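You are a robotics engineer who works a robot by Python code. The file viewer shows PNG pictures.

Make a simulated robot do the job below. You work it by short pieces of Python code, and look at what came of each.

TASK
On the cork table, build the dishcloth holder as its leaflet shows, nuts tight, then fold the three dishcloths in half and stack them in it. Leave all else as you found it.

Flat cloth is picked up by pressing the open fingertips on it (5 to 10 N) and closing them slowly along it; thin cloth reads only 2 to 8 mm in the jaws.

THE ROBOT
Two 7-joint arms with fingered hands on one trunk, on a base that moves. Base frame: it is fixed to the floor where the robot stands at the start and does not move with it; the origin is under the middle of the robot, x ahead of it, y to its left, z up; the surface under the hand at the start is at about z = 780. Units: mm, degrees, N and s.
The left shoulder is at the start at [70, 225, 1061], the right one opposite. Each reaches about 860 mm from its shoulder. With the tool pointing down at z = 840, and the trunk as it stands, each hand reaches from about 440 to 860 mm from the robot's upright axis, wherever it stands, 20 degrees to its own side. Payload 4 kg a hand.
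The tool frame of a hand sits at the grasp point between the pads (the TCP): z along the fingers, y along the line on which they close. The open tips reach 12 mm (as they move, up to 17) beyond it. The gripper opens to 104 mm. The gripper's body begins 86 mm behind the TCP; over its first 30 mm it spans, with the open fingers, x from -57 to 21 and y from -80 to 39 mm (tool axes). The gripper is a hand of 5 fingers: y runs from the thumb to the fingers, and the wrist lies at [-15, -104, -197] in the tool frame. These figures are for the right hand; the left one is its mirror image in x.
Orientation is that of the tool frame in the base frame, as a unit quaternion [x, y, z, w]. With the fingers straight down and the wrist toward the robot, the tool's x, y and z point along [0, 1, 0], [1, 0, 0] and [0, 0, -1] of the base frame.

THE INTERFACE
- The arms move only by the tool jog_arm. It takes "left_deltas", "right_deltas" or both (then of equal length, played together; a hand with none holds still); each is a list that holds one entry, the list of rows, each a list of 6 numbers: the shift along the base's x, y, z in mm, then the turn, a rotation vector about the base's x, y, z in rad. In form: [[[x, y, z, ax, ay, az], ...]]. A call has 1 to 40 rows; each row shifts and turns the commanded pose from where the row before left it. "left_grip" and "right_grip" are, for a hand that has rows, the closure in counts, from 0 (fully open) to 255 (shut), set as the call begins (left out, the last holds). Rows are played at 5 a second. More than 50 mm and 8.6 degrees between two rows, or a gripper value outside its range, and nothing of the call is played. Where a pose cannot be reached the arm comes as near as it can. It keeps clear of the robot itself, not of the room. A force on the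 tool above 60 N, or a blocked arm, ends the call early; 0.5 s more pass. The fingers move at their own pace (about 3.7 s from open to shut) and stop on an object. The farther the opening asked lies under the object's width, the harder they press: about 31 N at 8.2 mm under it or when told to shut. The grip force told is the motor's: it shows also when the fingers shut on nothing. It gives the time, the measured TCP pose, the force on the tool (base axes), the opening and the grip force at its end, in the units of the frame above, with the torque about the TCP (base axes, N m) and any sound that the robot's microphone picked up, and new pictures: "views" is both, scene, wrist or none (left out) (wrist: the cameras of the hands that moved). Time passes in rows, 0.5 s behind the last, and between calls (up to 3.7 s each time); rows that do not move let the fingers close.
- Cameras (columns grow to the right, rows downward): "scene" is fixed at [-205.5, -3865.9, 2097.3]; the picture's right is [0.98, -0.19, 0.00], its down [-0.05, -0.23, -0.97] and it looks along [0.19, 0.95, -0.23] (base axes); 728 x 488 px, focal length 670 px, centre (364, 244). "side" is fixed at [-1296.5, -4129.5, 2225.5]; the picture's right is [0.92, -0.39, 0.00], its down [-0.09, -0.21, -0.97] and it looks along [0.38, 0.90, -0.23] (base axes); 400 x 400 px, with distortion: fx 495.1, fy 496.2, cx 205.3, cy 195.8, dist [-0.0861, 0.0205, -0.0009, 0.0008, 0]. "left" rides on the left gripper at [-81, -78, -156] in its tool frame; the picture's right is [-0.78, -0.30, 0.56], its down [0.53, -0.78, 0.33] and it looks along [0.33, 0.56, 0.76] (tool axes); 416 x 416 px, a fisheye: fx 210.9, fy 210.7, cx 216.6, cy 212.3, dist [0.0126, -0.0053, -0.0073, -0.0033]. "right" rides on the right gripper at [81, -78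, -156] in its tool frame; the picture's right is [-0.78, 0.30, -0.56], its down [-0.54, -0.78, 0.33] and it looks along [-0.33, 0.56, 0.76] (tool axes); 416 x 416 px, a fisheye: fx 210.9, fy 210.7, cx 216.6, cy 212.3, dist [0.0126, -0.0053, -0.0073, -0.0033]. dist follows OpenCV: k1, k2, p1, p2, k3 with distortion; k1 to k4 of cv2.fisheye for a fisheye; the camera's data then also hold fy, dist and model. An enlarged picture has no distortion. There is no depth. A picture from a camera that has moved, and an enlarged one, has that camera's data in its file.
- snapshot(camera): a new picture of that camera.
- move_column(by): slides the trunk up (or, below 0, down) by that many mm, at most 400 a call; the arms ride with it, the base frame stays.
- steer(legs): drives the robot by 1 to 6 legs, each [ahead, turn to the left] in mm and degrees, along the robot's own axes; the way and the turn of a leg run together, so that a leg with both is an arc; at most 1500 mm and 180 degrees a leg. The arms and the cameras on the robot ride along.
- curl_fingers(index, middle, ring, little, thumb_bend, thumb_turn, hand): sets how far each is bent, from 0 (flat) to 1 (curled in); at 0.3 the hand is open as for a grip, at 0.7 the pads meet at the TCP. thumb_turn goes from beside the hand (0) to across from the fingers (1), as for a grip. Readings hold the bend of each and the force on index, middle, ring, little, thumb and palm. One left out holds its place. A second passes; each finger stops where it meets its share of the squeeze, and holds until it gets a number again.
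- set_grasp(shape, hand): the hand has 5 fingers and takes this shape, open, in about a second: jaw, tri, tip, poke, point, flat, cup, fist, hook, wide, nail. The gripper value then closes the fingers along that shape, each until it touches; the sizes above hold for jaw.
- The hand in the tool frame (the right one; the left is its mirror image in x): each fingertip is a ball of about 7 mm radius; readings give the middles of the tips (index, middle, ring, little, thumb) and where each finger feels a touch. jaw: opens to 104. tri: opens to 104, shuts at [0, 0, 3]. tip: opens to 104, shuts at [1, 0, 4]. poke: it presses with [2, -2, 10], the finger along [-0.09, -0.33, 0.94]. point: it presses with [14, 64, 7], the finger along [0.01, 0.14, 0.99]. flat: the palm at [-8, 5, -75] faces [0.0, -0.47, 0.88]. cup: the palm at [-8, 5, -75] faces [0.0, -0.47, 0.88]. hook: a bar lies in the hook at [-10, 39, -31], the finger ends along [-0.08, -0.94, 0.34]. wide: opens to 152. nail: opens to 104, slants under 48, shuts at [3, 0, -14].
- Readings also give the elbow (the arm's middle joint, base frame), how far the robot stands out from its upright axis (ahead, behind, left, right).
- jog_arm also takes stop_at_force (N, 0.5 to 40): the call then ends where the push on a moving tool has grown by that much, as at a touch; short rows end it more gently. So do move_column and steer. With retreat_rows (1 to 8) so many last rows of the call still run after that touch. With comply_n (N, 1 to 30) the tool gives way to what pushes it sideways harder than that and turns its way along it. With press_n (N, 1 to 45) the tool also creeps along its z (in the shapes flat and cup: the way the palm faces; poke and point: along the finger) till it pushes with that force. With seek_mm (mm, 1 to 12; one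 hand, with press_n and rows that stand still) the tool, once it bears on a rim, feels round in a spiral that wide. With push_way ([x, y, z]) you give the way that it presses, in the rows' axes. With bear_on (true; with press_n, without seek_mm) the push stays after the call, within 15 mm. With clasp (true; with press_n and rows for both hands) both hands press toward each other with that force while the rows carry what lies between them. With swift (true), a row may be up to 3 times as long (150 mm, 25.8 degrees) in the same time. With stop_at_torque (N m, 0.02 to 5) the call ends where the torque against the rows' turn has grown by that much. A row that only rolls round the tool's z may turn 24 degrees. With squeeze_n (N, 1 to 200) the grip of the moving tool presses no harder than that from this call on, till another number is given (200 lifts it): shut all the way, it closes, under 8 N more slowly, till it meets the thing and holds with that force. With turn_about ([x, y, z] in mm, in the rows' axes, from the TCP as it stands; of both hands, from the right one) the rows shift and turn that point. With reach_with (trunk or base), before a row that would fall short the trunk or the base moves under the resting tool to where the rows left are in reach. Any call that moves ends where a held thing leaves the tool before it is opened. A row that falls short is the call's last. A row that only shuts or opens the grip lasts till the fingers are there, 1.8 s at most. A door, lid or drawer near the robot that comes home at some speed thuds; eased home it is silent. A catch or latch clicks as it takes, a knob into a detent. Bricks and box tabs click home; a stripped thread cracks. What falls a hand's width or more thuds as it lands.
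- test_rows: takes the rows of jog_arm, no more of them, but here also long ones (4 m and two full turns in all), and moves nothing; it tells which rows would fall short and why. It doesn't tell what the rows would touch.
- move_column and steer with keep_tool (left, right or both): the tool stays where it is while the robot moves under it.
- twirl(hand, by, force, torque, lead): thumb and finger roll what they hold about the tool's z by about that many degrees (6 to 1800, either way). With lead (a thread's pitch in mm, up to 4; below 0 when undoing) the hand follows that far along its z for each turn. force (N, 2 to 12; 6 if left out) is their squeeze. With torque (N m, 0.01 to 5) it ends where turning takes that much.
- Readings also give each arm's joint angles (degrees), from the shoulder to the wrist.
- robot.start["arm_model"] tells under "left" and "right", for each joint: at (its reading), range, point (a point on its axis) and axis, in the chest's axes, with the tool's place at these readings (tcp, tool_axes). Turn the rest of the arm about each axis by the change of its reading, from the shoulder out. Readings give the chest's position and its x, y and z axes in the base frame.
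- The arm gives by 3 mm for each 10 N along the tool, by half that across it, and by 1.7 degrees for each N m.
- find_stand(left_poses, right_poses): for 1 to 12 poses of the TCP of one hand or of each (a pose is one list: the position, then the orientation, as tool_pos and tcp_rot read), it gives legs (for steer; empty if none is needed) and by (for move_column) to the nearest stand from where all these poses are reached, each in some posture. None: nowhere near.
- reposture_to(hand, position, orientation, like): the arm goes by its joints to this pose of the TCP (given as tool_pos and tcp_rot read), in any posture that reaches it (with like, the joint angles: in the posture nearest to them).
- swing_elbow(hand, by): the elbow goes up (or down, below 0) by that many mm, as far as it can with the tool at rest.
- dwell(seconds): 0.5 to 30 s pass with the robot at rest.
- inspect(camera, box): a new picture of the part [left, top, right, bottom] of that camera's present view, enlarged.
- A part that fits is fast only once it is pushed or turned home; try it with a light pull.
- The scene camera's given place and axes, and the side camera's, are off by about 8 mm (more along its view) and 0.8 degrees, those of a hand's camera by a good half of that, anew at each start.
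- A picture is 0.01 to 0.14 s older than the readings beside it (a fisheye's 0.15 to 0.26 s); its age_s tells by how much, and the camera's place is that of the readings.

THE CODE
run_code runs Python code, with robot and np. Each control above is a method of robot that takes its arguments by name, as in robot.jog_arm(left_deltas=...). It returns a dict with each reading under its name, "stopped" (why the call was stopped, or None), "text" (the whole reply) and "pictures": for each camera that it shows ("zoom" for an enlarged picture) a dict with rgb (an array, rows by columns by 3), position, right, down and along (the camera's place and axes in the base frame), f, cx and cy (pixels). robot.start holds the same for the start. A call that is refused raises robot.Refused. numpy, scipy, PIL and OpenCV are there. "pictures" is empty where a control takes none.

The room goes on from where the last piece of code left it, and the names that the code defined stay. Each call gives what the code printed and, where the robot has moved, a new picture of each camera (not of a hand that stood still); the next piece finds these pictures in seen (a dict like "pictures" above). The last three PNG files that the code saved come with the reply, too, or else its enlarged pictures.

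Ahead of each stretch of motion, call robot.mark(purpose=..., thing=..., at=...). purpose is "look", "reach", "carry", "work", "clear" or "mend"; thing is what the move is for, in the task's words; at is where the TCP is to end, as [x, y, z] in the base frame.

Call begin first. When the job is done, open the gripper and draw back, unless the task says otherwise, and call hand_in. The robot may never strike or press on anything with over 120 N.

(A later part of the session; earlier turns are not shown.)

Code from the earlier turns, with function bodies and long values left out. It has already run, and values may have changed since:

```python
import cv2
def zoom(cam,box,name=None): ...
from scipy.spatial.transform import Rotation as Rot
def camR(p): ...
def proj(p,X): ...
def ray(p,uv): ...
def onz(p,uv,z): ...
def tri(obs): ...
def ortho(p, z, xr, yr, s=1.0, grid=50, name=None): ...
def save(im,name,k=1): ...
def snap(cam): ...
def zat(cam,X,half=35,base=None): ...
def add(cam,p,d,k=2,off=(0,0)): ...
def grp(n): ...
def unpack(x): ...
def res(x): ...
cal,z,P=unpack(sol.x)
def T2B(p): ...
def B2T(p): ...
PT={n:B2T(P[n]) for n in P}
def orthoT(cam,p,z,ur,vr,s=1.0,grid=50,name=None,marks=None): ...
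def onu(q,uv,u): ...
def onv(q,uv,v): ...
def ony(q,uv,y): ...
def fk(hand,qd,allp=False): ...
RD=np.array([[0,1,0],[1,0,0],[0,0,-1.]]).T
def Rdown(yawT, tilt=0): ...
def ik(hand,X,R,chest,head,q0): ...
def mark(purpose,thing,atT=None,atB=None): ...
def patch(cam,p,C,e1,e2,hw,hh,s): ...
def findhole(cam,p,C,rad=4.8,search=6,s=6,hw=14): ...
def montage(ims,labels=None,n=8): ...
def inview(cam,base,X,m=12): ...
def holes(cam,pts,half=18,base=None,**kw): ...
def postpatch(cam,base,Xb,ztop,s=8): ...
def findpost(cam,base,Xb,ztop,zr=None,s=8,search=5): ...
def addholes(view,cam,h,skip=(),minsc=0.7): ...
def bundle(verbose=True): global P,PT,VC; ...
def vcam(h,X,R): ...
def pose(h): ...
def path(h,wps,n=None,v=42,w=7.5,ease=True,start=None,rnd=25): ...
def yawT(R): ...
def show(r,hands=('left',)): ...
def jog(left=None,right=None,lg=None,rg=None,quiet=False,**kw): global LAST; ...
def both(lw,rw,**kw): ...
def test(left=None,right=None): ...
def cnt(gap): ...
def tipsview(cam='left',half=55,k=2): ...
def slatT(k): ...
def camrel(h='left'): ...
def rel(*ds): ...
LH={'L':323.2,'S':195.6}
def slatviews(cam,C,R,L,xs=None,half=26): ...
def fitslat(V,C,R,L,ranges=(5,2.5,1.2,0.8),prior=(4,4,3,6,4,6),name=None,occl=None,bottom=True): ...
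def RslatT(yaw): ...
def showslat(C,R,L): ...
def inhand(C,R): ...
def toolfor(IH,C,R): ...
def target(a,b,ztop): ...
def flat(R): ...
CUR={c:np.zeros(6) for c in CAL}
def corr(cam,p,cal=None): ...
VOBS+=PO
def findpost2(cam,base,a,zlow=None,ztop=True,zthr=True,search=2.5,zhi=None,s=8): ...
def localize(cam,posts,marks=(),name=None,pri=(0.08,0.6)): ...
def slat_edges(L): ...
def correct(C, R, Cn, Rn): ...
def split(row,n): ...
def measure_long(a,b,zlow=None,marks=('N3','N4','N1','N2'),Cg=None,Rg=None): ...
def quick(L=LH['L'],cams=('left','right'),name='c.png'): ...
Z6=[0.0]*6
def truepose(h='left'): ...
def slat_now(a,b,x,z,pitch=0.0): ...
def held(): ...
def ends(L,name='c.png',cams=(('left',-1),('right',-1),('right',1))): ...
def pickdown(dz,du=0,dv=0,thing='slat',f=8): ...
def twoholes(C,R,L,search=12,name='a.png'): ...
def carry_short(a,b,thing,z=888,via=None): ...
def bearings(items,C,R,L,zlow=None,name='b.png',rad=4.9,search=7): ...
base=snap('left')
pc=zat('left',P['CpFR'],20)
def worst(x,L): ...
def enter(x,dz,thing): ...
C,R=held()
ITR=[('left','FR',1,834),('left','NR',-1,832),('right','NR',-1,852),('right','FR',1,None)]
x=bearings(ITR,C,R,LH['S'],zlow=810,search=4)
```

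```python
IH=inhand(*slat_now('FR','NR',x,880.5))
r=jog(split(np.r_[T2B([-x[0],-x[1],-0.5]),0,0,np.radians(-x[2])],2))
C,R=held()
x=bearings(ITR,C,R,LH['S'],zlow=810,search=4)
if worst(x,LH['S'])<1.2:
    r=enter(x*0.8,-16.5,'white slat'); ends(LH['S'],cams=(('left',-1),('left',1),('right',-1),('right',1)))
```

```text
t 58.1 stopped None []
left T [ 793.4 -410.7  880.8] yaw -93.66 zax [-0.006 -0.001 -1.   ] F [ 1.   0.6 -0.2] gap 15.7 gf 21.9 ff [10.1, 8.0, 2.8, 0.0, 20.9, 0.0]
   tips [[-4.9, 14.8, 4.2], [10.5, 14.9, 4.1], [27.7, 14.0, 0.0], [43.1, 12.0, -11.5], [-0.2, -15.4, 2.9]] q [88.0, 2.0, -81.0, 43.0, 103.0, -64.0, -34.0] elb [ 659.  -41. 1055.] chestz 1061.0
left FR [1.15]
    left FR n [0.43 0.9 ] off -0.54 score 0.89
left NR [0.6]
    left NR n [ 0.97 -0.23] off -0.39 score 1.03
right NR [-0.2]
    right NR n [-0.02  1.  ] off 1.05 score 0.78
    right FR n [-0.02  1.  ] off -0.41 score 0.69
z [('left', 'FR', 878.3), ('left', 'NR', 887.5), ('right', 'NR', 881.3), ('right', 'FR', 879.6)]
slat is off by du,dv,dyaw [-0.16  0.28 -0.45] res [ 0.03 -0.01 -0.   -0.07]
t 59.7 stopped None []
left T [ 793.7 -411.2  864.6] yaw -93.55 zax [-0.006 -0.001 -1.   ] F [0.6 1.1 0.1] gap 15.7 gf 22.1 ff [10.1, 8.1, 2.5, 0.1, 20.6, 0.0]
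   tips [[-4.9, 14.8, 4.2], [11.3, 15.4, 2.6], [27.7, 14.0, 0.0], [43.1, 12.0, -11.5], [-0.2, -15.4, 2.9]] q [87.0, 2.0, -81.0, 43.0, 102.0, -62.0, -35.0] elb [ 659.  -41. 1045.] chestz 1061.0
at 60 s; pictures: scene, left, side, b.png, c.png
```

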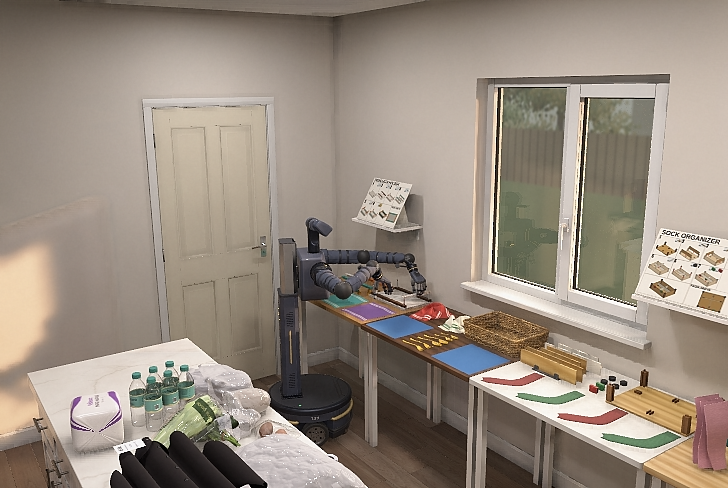

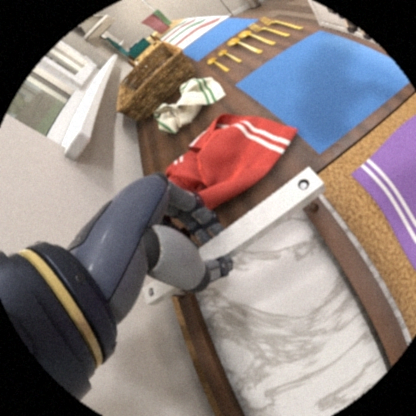

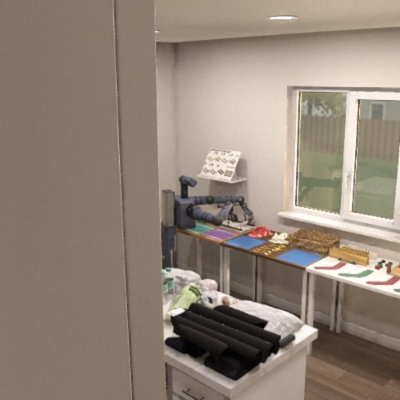

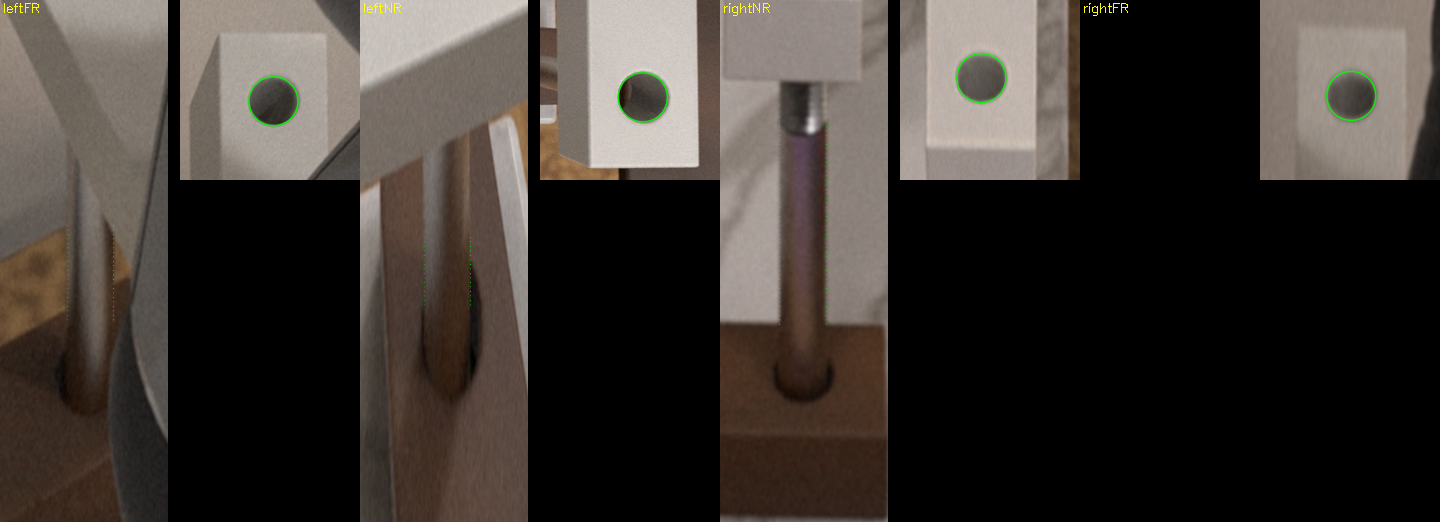

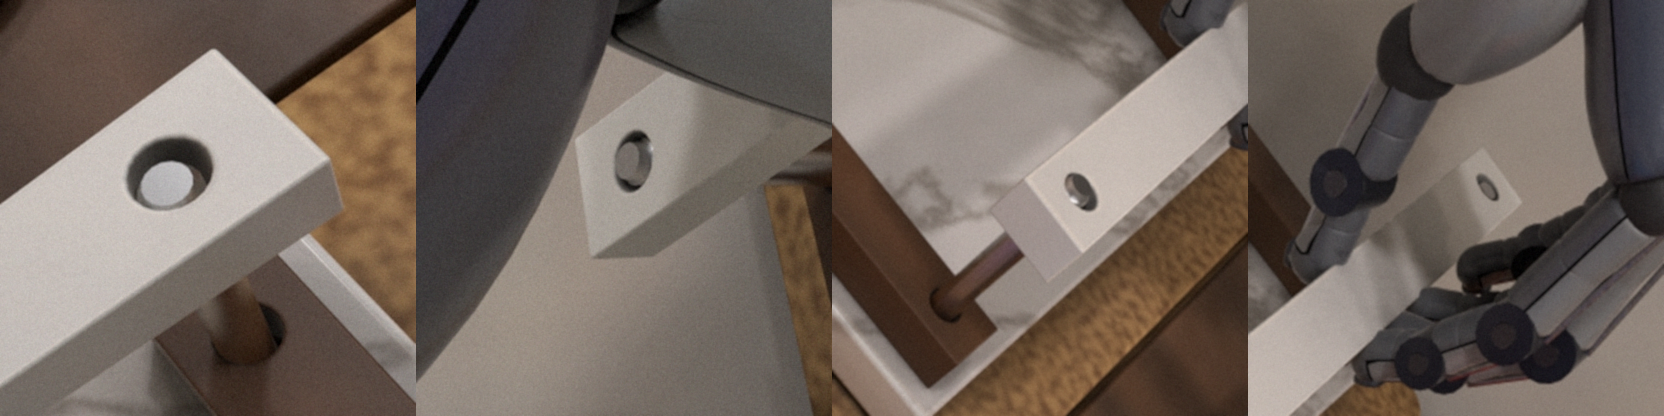

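```python
def seat(dz,thing,lev=(0,0,0)):
    X,_=pose('left'); mark('carry',thing,atB=X+[0,0,dz]); k=int(np.ceil((-dz-5.5)/5))
    return jog(rel(*([(0,0,(dz+5.5)/k,*[a/k for a in lev])]*k+[(0,0,-2.5),(0,0,-2),(0,0,-1)])),stop_at_force=7)
r=seat(-41.5,'white slat')
ends(LH['S'],cams=(('left',-1),('left',1),('right',-1),('right',1)))
pr_=zat('right',T2B((850,300,792)),22); orthoT('right',pr_,792,(650,950),(40,480),3,20,'a.png')
z6=zoom('scene',[325,262,385,302]); save(z6['rgb'],'b.png')
```

```text
t 62.1 stopped None []
left T [ 793.7 -411.5  823.9] yaw -93.19 zax [-0.008 -0.    -1.   ] F [0.1 1.4 2.5] gap 16.5 gf 22.3 ff [10.0, 7.8, 2.4, 0.1, 20.6, 0.1]
   tips [[-4.9, 14.8, 4.2], [11.9, 14.3, 2.7], [27.7, 14.0, 0.0], [43.1, 12.0, -11.5], [-0.2, -15.4, 2.9]] q [83.0, 2.0, -81.0, 42.0, 100.0, -59.0, -36.0] elb [ 656.  -43. 1023.] chestz 1061.1
at 62 s; pictures: scene, left, side, c.png, a.png, b.png
```

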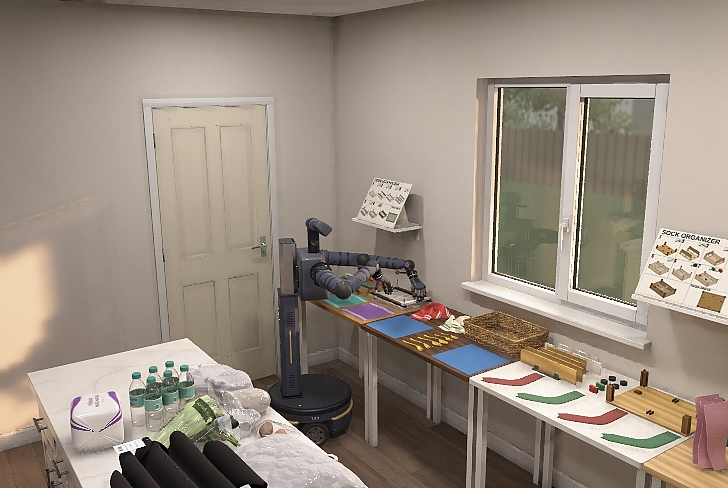

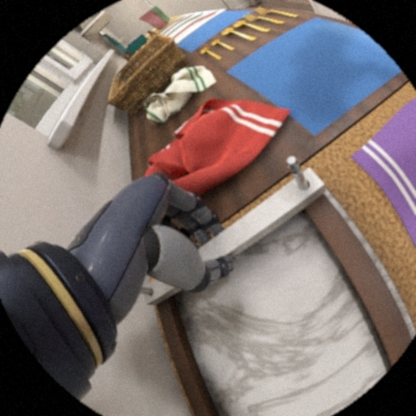

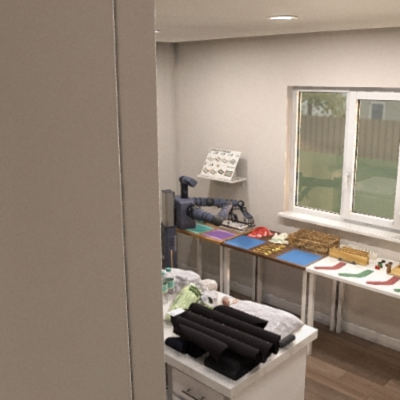

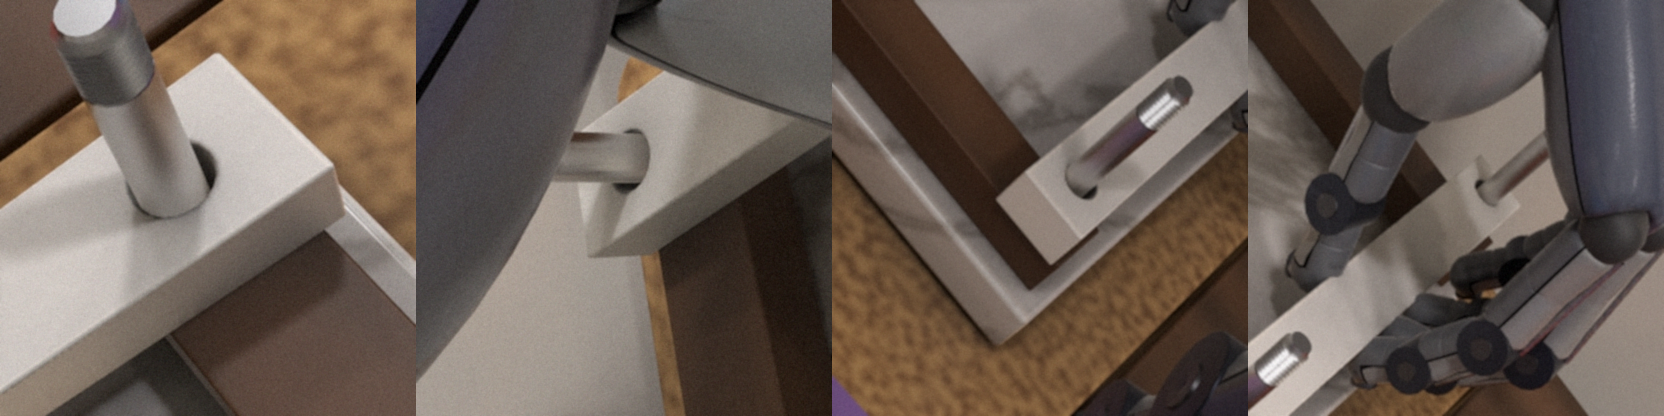

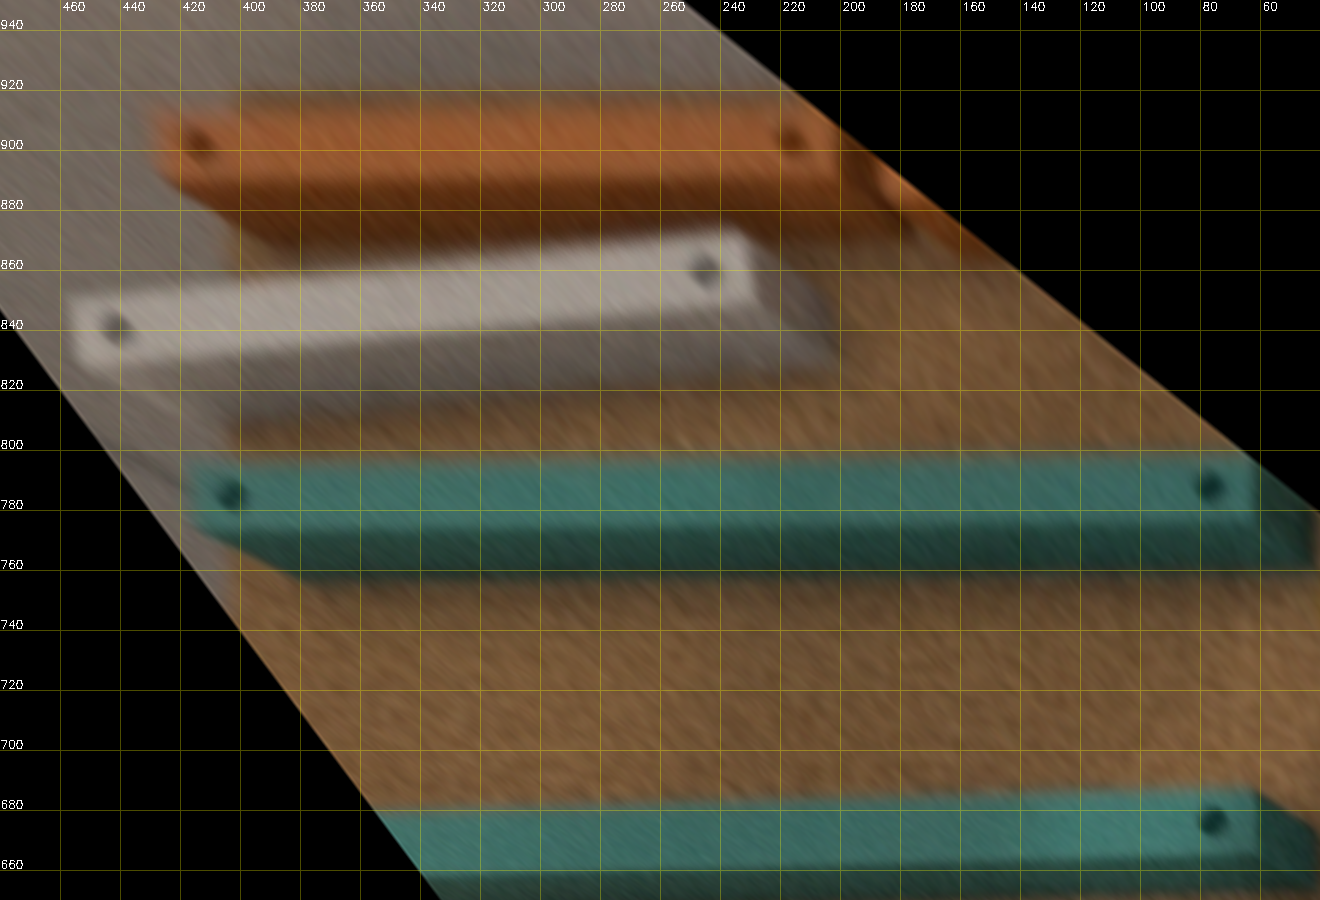

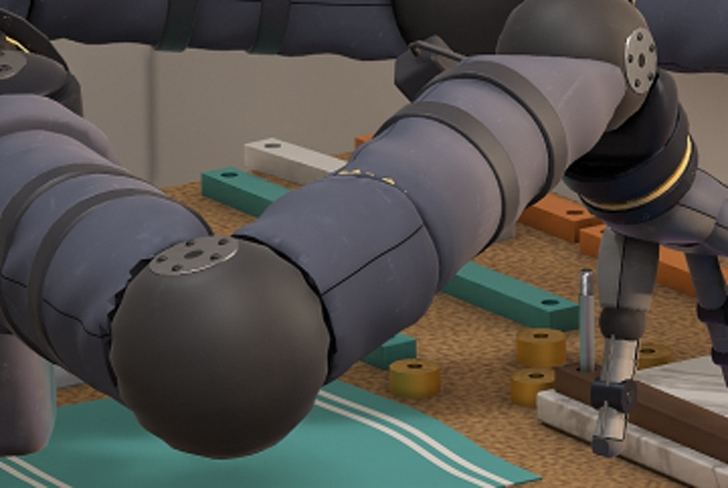

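```python
def setT(n,u,v): P[n]=T2B([u,v,P[n][2]]); PT[n]=B2T(P[n])
setT('W2L',838.5,438.3); setT('W2R',858,242.3); setT('T2L',783,399.5); setT('T2R',786,75.5)
def next_pick(k,prev,thing,du=-1.5,grip=190):
    c,y=slatT(k); g=np.array([c[0]+du,c[1]-3,818]); print(c,y)
    X0,R0=pose('left'); XT=B2T(X0); y0=yawT(R0)
    w=[(T2B([XT[0],XT[1],max(XT[2]+35,875)]),None)]
    f=0.25; w.append((T2B([XT[0]+(g[0]-XT[0])*f,XT[1]+(g[1]-XT[1])*f,903]),Rdown(y0+(y-y0)*0.25)))
    f=0.85; w.append((T2B([XT[0]+(g[0]-XT[0])*f,XT[1]+(g[1]-XT[1])*f,890]),Rdown(y)))
    w+=[(T2B(g+[0,0,22]),None),(T2B(g),None)]
    rows=path('left',w,v=44); t=test(rows)
    if t['text'].startswith('every row'):
        mark('clear',prev,atB=X0); r=jog([Z6],lg=grip,quiet=True); print(r['left_finger_gap'],r['left_finger forces'])
        mark('reach',thing,g); r=jog(rows)
        CUR['left']=np.zeros(6)
        return r
r=next_pick('W2','white slat','second white slat',du=-2)
hl,i1,l1=holes('left',{n:P[n] for n in ('W2L','W2R','O2R','T2L','T2R','O1L','T1L')},half=24)
save(montage(i1,l1),'a.png')
```

```text
[848.25       340.3        791.96880811] 5.681648568346307
every row is in reach
left fingertips at the last pose, as now bent (base frame): [[662.0, 644.0, 813.0], [654.0, 658.0, 814.0], [645.0, 673.0, 817.0], [636.0, 685.0, 829.0], [632.0, 634.0, 814.0]]
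25.5 [0.0, 0.1, 0.0, 0.0, 0.0, 0.1]
t 68.3 stopped None []
left T [845.6 337.5 816.8] yaw 5.56 zax [-0.002 -0.001 -1.   ] F [ 0.2  1.  -0.1] gap 26.6 gf 0.1 ff [0.0, 0.0, 0.0, 0.0, 0.1, 0.1]
   tips [[-5.9, 20.6, 3.8], [10.9, 21.4, 4.1], [27.8, 20.9, 0.4], [42.4, 23.0, -12.1], [-0.5, -21.9, 3.0]] q [89.0, 102.0, -97.0, 96.0, 72.0, -49.0, 30.0] elb [ 441.  412. 1058.] chestz 1059.5
left W2L [838.8 436.1 792. ] [ 0.3 -2.2] 0.49
left W2R [858.7 242.1 792. ] [ 0.7 -0.2] 1.0
left O2R [901.5 213.9 792. ] [ 0.1 -0.4] 0.97
left T2L [784.1 398.1 792. ] [ 1.1 -1.4] 1.0
left O1L [894.5 170.4 792. ] [ 0.  -0.2] 0.99
at 68 s; pictures: scene, left, side, a.png
```

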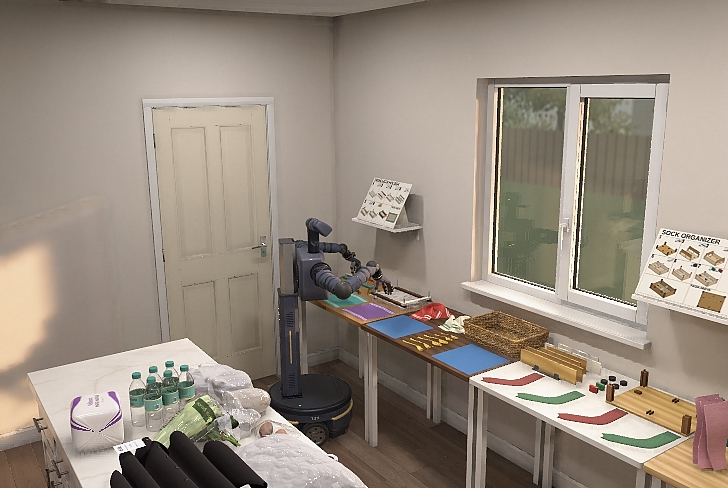

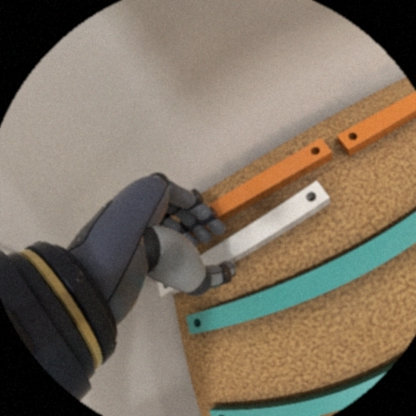

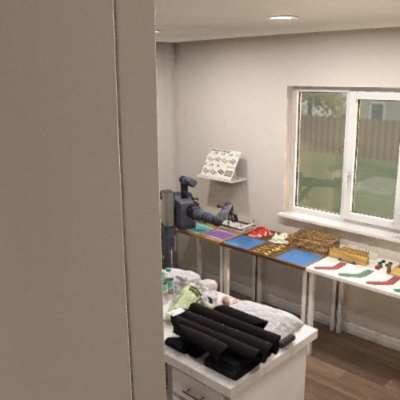

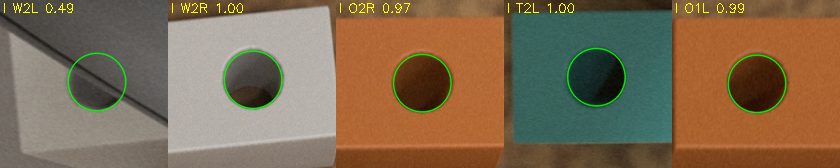

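```python
r=pickdown(-24.3,1.2,-0.5,'second white slat')
if r['stopped'] is None and max(r['left_finger forces'])<3:
    r=jog([Z6],lg=255,squeeze_n=22); print(r.get('left_touch'))
    X,Rt=pose('left'); C=X+Rt@[3,0.5,0.3]; R=RslatT(yawT(Rt)+4)
    C,R=twoholes(C,R,LH['S']); showslat(C,R,LH['S']); IH=inhand(C,R); print(IH[0])
```

```text
t 69.9 stopped None []
left T [847.6 337.3 792.9] yaw 5.66 zax [ 0.  0. -1.] F [1.6 0.7 0.2] gap 26.9 gf 0.0 ff [0.0, 0.0, 0.1, 0.0, 0.1, 0.0]
   tips [[-6.1, 21.0, 3.7], [10.9, 21.4, 4.1], [27.8, 20.9, 0.4], [42.4, 23.0, -12.1], [-0.5, -21.9, 3.0]] q [87.0, 100.0, -99.0, 94.0, 70.0, -44.0, 32.0] elb [ 447.  411. 1059.] chestz 1059.4
None
t 71.1 stopped None []
left T [847.4 337.2 793. ] yaw 5.56 zax [ 0.001 -0.002 -1.   ] F [ 1.5  0.3 -0.4] gap 15.7 gf 22.0 ff [12.1, 6.1, 2.3, 0.1, 20.3, 0.0]
   tips [[-5.2, 16.1, 4.1], [11.0, 15.9, 4.5], [27.7, 13.0, -0.2], [43.4, 11.8, -11.8], [-2.0, -14.9, 3.1]] q [87.0, 100.0, -99.0, 94.0, 70.0, -44.0, 32.0] elb [ 447.  411. 1059.] chestz 1059.4
[[-6.3, 11.4, 4.1], [11.0, 10.3, 3.8], [26.7, 8.8, -1.1], None, [-0.4, -11.3, 2.8]]
  hole [827.  433.8 792.7] 0.76
  hole [866.  242.8 792.7] 0.92
  length 195.0
holes +x [827.  434.1 792.7]  -x [866.1 242.5 792.7] yaw 11.53 pitch 0.0 roll 0.0
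[ 1.1831296  -0.77992492  0.30181563]
at 71 s; pictures: scene, left, side, a.png
```

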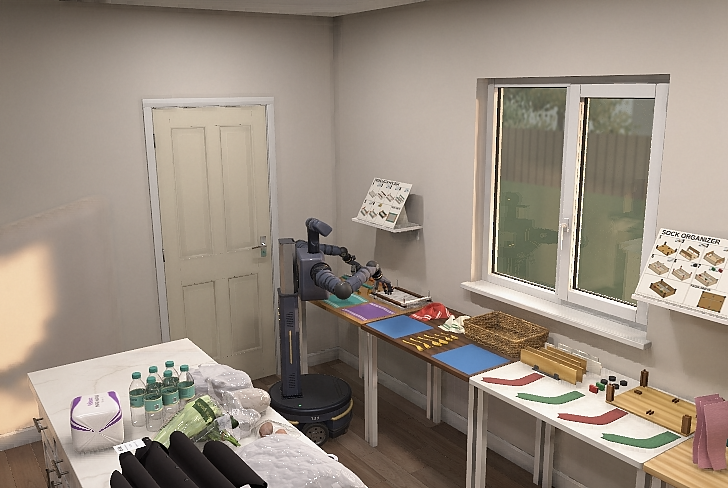

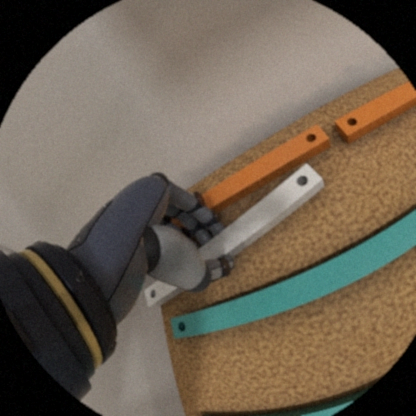

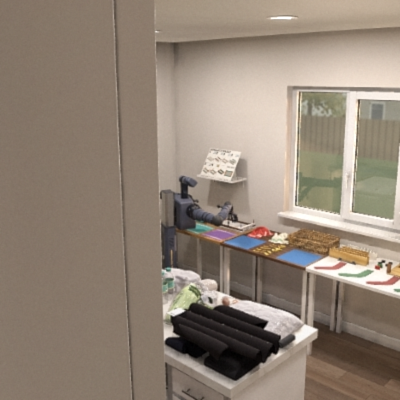

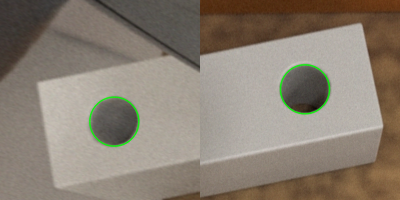

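```python
def relax(IH,rel_yaw):
    return IH[0],RD.T@Rot.from_euler('z',90+rel_yaw,degrees=True).as_matrix()
IH=relax(IH,4.3)
r=carry_short('FL','NL','second white slat',z=885)
C,R=held(); showslat(C,R,LH['S'])
ITL=[('left','FL',1,836),('left','NL',-1,833),('right','NL',-1,853),('right','FL',1,855)]
x=bearings(ITL,C,R,LH['S'],zlow=810,search=3.5)
```

```text
every row is in reach
left fingertips at the last pose, as now bent (base frame): [[765.0, 214.0, 881.0], [780.0, 220.0, 881.0], [795.0, 228.0, 885.0], [809.0, 233.0, 897.0], [758.0, 244.0, 882.0]]
t 75.4 stopped None []
left T [794.4 -86.7 884.8] yaw -93.89 zax [ 0.006  0.001 -1.   ] F [-0.1 -0.3  0.4] gap 16.0 gf 21.8 ff [11.5, 6.9, 3.0, 0.0, 21.5, 0.1]
   tips [[-5.4, 15.2, 4.5], [11.0, 15.9, 4.5], [27.9, 14.3, 0.0], [43.4, 11.8, -11.8], [-0.2, -15.7, 3.0]] q [89.0, 59.0, -86.0, 94.0, 112.0, -64.0, -40.0] elb [ 636.  270. 1063.] chestz 1063.8
holes +x [893.4 -85.3 885.1]  -x [697.8 -86.7 883.9] yaw -89.59 pitch 0.36 roll 0.03
left FL [2.85]
    left FL n [0.45 0.89] off 1.3 score 0.85
left NL [-0.65]
    left NL n [ 0.98 -0.21] off -0.44 score 0.96
right NL [0.15]
    right NL n [-0.72  0.69] off 1.26 score 0.71
right FL [-0.1]
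    right FL n [-0.54  0.84] off 3.78 score 0.41
z [('left', 'FL', 887.8), ('left', 'NL', 883.9), ('right', 'NL', 884.0), ('right', 'FL', 889.0)]
slat is off by du,dv,dyaw [-1.32  1.45  0.81] res [ 0.64 -0.86 -0.26 -0.68]
at 75 s; pictures: scene, left, side, b.png
```

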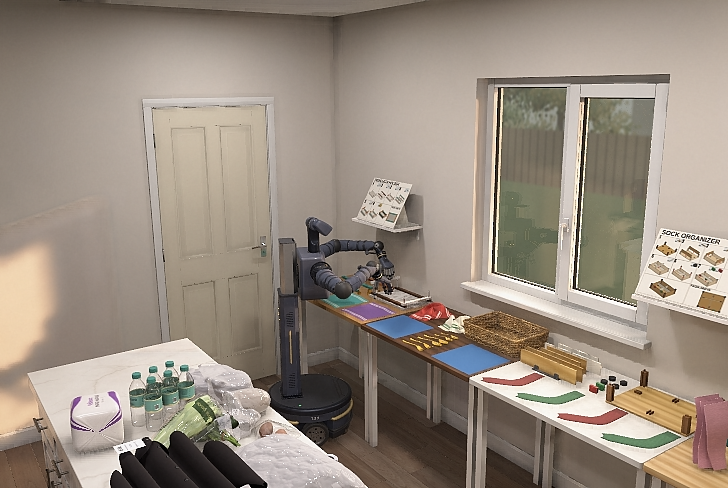

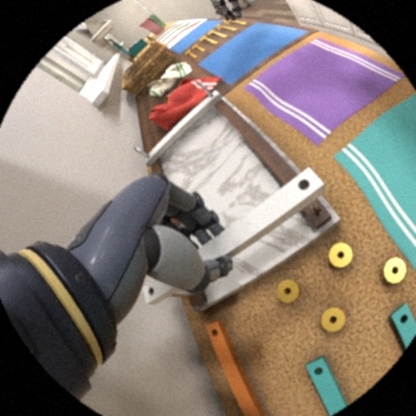

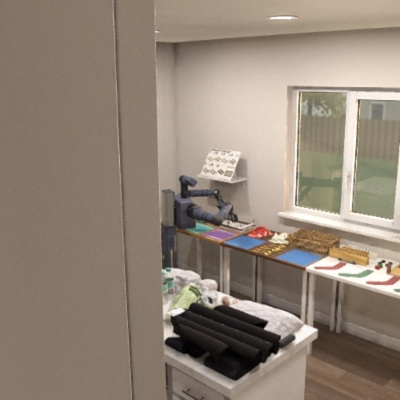

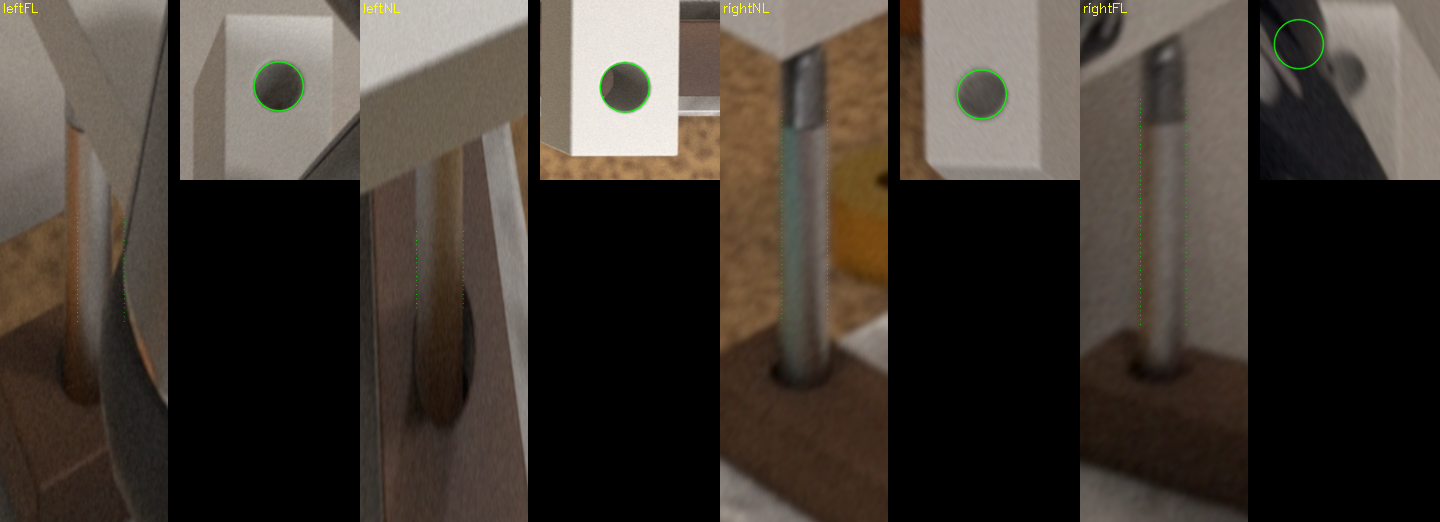

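```python
x=np.array([-0.07,0.4,-0.78]); IH=inhand(*slat_now('FL','NL',x,884.5))
mark('carry','second white slat',(794.5,-87.1,864))
r=jog(split(np.r_[T2B([-x[0],-x[1],-3]),0,0,np.radians(-x[2]*1.15)],2))
C,R=held()
ITL=[('left','FL',1,838),('left','NL',-1,831),('right','NL',-1,851)]
x=bearings(ITL,C,R,LH['S'],zlow=812,search=1.8)
if worst(x,LH['S'])<1.2:
    r=enter(x*0.8,-17,'second white slat'); ends(LH['S'],cams=(('left',-1),('left',1),('right',-1),('right',1)))
```

```text
t 76.1 stopped None []
left T [794.4 -86.6 881.7] yaw -93.42 zax [ 0.006  0.001 -1.   ] F [ 0.7  0.7 -0.5] gap 16.0 gf 22.6 ff [11.6, 6.9, 2.9, 0.1, 21.5, 0.0]
   tips [[-5.4, 15.2, 4.5], [11.0, 15.9, 4.5], [27.9, 14.3, 0.0], [43.4, 11.8, -11.8], [-0.2, -15.7, 3.0]] q [89.0, 59.0, -86.0, 94.0, 112.0, -63.0, -40.0] elb [ 635.  270. 1062.] chestz 1063.8
left FL [1.25]
    left FL n [0.43 0.9 ] off 0.44 score 0.85
left NL [-1.15]
    left NL n [ 0.98 -0.19] off -0.74 score 0.97
right NL [0.4]
    right NL n [-0.72  0.7 ] off 0.89 score 0.71
z [('left', 'FL', 883.2), ('left', 'NL', 883.5), ('right', 'NL', 879.9)]
slat is off by du,dv,dyaw [-0.63  0.71  0.05] res [0. 0. 0.]
t 77.7 stopped None []
left T [794.7 -88.  864.9] yaw -93.42 zax [ 0.006  0.001 -1.   ] F [-0.   1.4  1.1] gap 15.7 gf 22.0 ff [11.7, 6.2, 2.6, 0.0, 20.5, 0.0]
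   tips [[-5.4, 15.2, 4.5], [11.0, 15.9, 4.5], [27.9, 14.3, 0.0], [43.4, 11.8, -11.8], [-0.2, -15.7, 3.0]] q [89.0, 59.0, -88.0, 94.0, 112.0, -61.0, -41.0] elb [ 636.  270. 1059.] chestz 1061.5
at 78 s; pictures: scene, left, side, b.png, c.png
```

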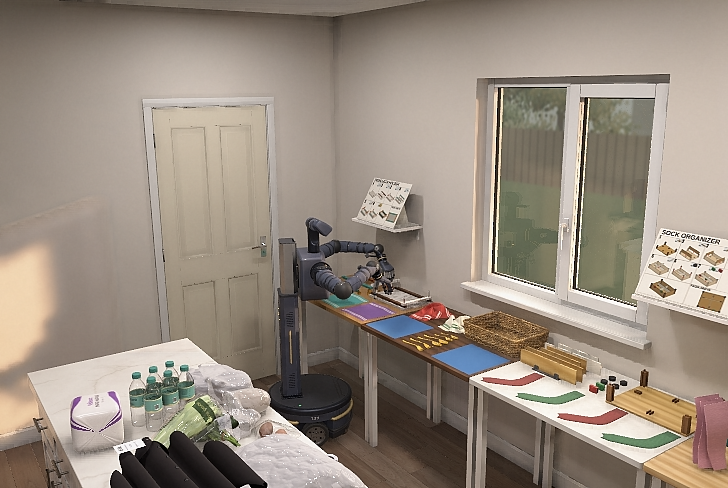

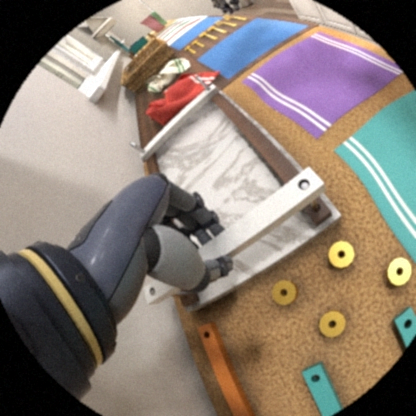

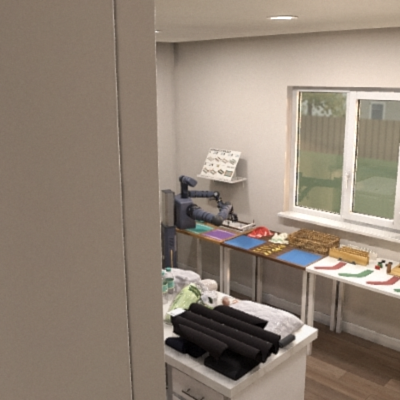

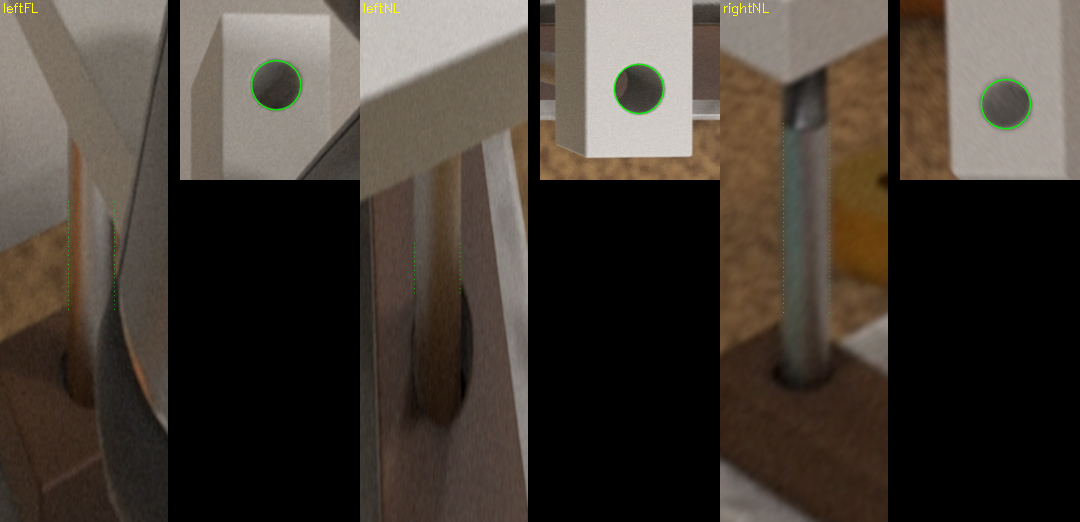

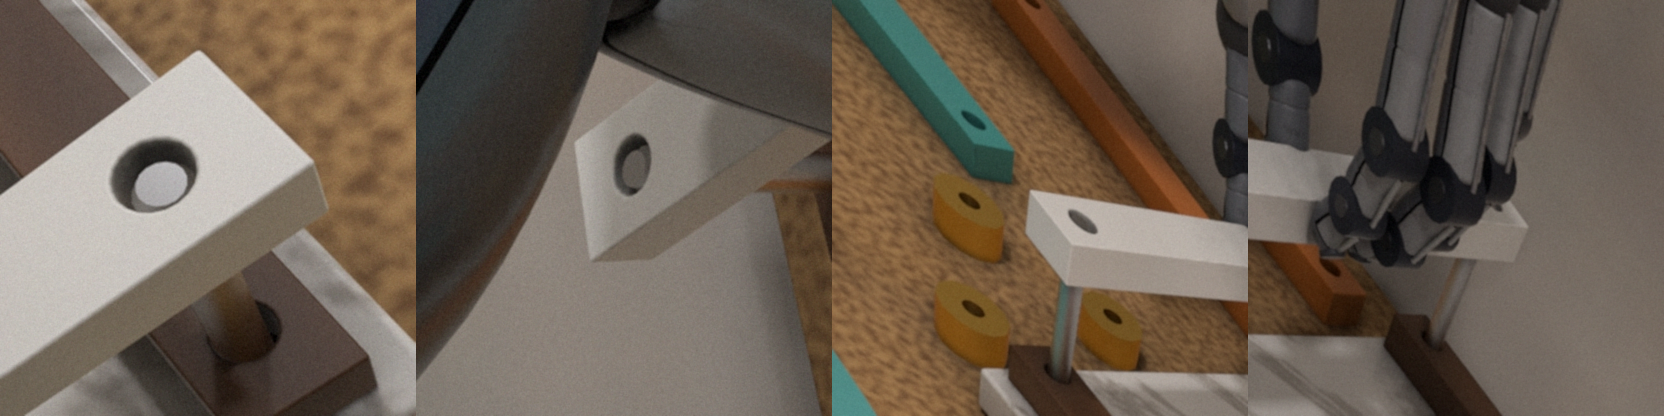

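```python
hl,i1,l1=holes('left',{n:P[n] for n in ('N1','N2','N3','N4','O1R','T1R')},half=20)
addholes('left5','left',hl)
base=snap('left')
for a in ('NR','FR'):
    o,vis=findpost2('left',base,a,zlow=824,ztop=False,zthr=False,search=3); i1.append(vis[:400]); l1.append(a)
    VOBS.append(('left5','left',o[0][1],o[0][2],o[0][3],'line'))
save(montage(i1,l1),'a.png')
bundle()
setT('T2L',784,399); setT('T2R',786,75.5)
r=seat(-41.5,'second white slat')
ends(LH['S'],cams=(('left',-1),('left',1),('right',-1),('right',1)))
if r['left_tool_pos'][2]<826:
    r=next_pick('T2','second white slat','teal slat',du=0,grip=186)
    hl,i1,l1=holes('left',{n:P[n] for n in ('T2L','T2R','O1L','O1R','T1L','O2R')},half=24)
```

```text
left N1 [659.7  19.9 792.1] [ 0.8 -1.5] 1.44
left N2 [702.5 -33.1 792.1] [ 0.4 -1.1] 1.34
left N3 [746.4  25.  792.1] [ 0.2 -1.6] 1.2
left N4 [776.9 -31.8 792.1] [-0.1 -1.2] 1.03
left O1R [893.9 -26.2 792. ] [-1. -1.] 0.94
left NR [-0.6]
left FR [-0.1]
{'left': (array([ 0.26, -0.28, -0.17]), array([-1.1,  1.1, -5.8])), 'right': (array([ 0.26,  0.26, -0.15]), array([-5.2,  2.6, -0.1])), 'scene': (array([-0.36, -0.25, -0.57]), array([ 0.8, -2.4, -8.1]))} {'slat': np.float64(791.9), 'nut': np.float64(792.1), 'pb': np.float64(796.8), 'pt': np.float64(864.2), 'cloth': np.float64(779.3)}
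plate 23.05 [323.5  195.73] rms 0.57
left0 [-0.   -0.01  0.01] [ 0.1  0.1 -0.1]
left1 [-0.02 -0.01 -0.03] [ 0.1 -1.   2.1]
left2 [ 0.01 -0.    0.02] [ 0.1  0.6 -0.4]
left3 [-0.02  0.03  0.01] [-0.2 -0.1  0.3]
left4 [ 0.02 -0.    0.  ] [ 0.   0.2 -0.1]
left5 [ 0.02 -0.01 -0.03] [-0.1  0.  -0.9]
right0 [ 0.04 -0.    0.01] [ 0.   0.4 -0. ]
right1 [ 0.   -0.03 -0.  ] [ 0.1 -0.6  1.5]
right2 [-0.06  0.04 -0.  ] [-0.   0.  -0.5]
right3 [ 0.02 -0.   -0.01] [-0.2  0.1 -0.3]
{'B1L': [720.7, 402.2], 'B1R': [720.9, 78.7], 'B2L': [799.5, 388.6], 'B2R': [799.9, 65.1], 'CgFL': [628.6, 390.4], 'CgFR': [628.8, 142.2], 'CpFL': [629.0, -179.0], 'CpFR': [630.6, -427.2], 'CpNL': [377.5, -176.8], 'CpNR': [378.1, -425.5], 'CtFL': [633.8, 101.7], 'CtFR': [625.7, -147.0], 'CtNL': [381.0, 111.6], 'CtNR': [373.7, -136.4], 'N1': [658.8, 20.9], 'N2': [701.8, -32.5], 'N3': [746.0, 26.2], 'N4': [776.7, -31.1], 'O1L': [894.1, 170.1], 'O1R': [894.5, -25.7], 'O2L': [898.9, 409.4], 'O2R': [901.1, 213.7], 'T1L': [666.6, 398.8], 'T1R': [676.1, 75.4], 'T2L': [756.0, 398.5], 'T2R': [756.5, 75.0], 'W1L': [851.4, 166.7], 'W1R': [842.8, -28.8], 'W2L': [851.0, 409.1], 'W2R': [850.7, 213.4], 'tNL': [698.0, -85.8], 'tNR': [698.2, -409.3], 'tFL': [893.7, -85.6], 'tFR': [894.0, -409.1]}
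t 80.2 stopped None []
left T [794.4 -87.6 824.5] yaw -93.42 zax [ 0.008  0.    -1.   ] F [0.2 1.4 0.4] gap 15.7 gf 22.4 ff [11.8, 5.9, 2.7, 0.0, 20.7, 0.0]
   tips [[-5.4, 15.2, 4.5], [11.0, 15.9, 4.5], [27.9, 14.3, 0.0], [43.4, 11.8, -11.8], [-0.2, -15.7, 3.0]] q [84.0, 59.0, -89.0, 94.0, 111.0, -57.0, -43.0] elb [ 636.  269. 1043.] chestz 1061.6
[785.        237.25      791.9149803] 0.3542197808144501
every row is in reach
left fingertips at the last pose, as now bent (base frame): [[647.0, 524.0, 814.0], [640.0, 539.0, 813.0], [633.0, 554.0, 817.0], [625.0, 567.0, 829.0], [616.0, 516.0, 815.0]]
28.0 [0.1, 0.1, 0.1, 0.0, 0.0, 0.1]
t 85.3 stopped None []
left T [784.8 235.3 817.6] yaw 0.41 zax [-0.002 -0.004 -1.   ] F [ 0.5  0.2 -0.3] gap 28.3 gf 0.0 ff [0.0, 0.0, 0.1, 0.0, 0.0, 0.1]
   tips [[-5.9, 20.8, 4.3], [10.7, 20.8, 3.8], [28.1, 20.9, 0.1], [43.0, 23.7, -11.7], [-0.5, -22.5, 3.9]] q [88.0, 105.0, -97.0, 118.0, 60.0, -54.0, 47.0] elb [ 423.  417. 1060.] chestz 1059.6
left T2L [783.5 399.8 791.9] [-0.5  0.8] 0.63
left T2R [787.2  75.9 791.9] [1.2 0.4] 1.03
left O1L [894.6 170.6 791.9] [0.5 0.5] 0.89
left O1R [895.  -25.3 791.9] [0.5 0.4] 0.85
left T1L [666.9 399.2 791.9] [0.3 0.5] 0.9
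left O2R [901.8 214.4 791.9] [0.7 0.6] 0.88
at 85 s; pictures: scene, left, side, a.png, c.png
```

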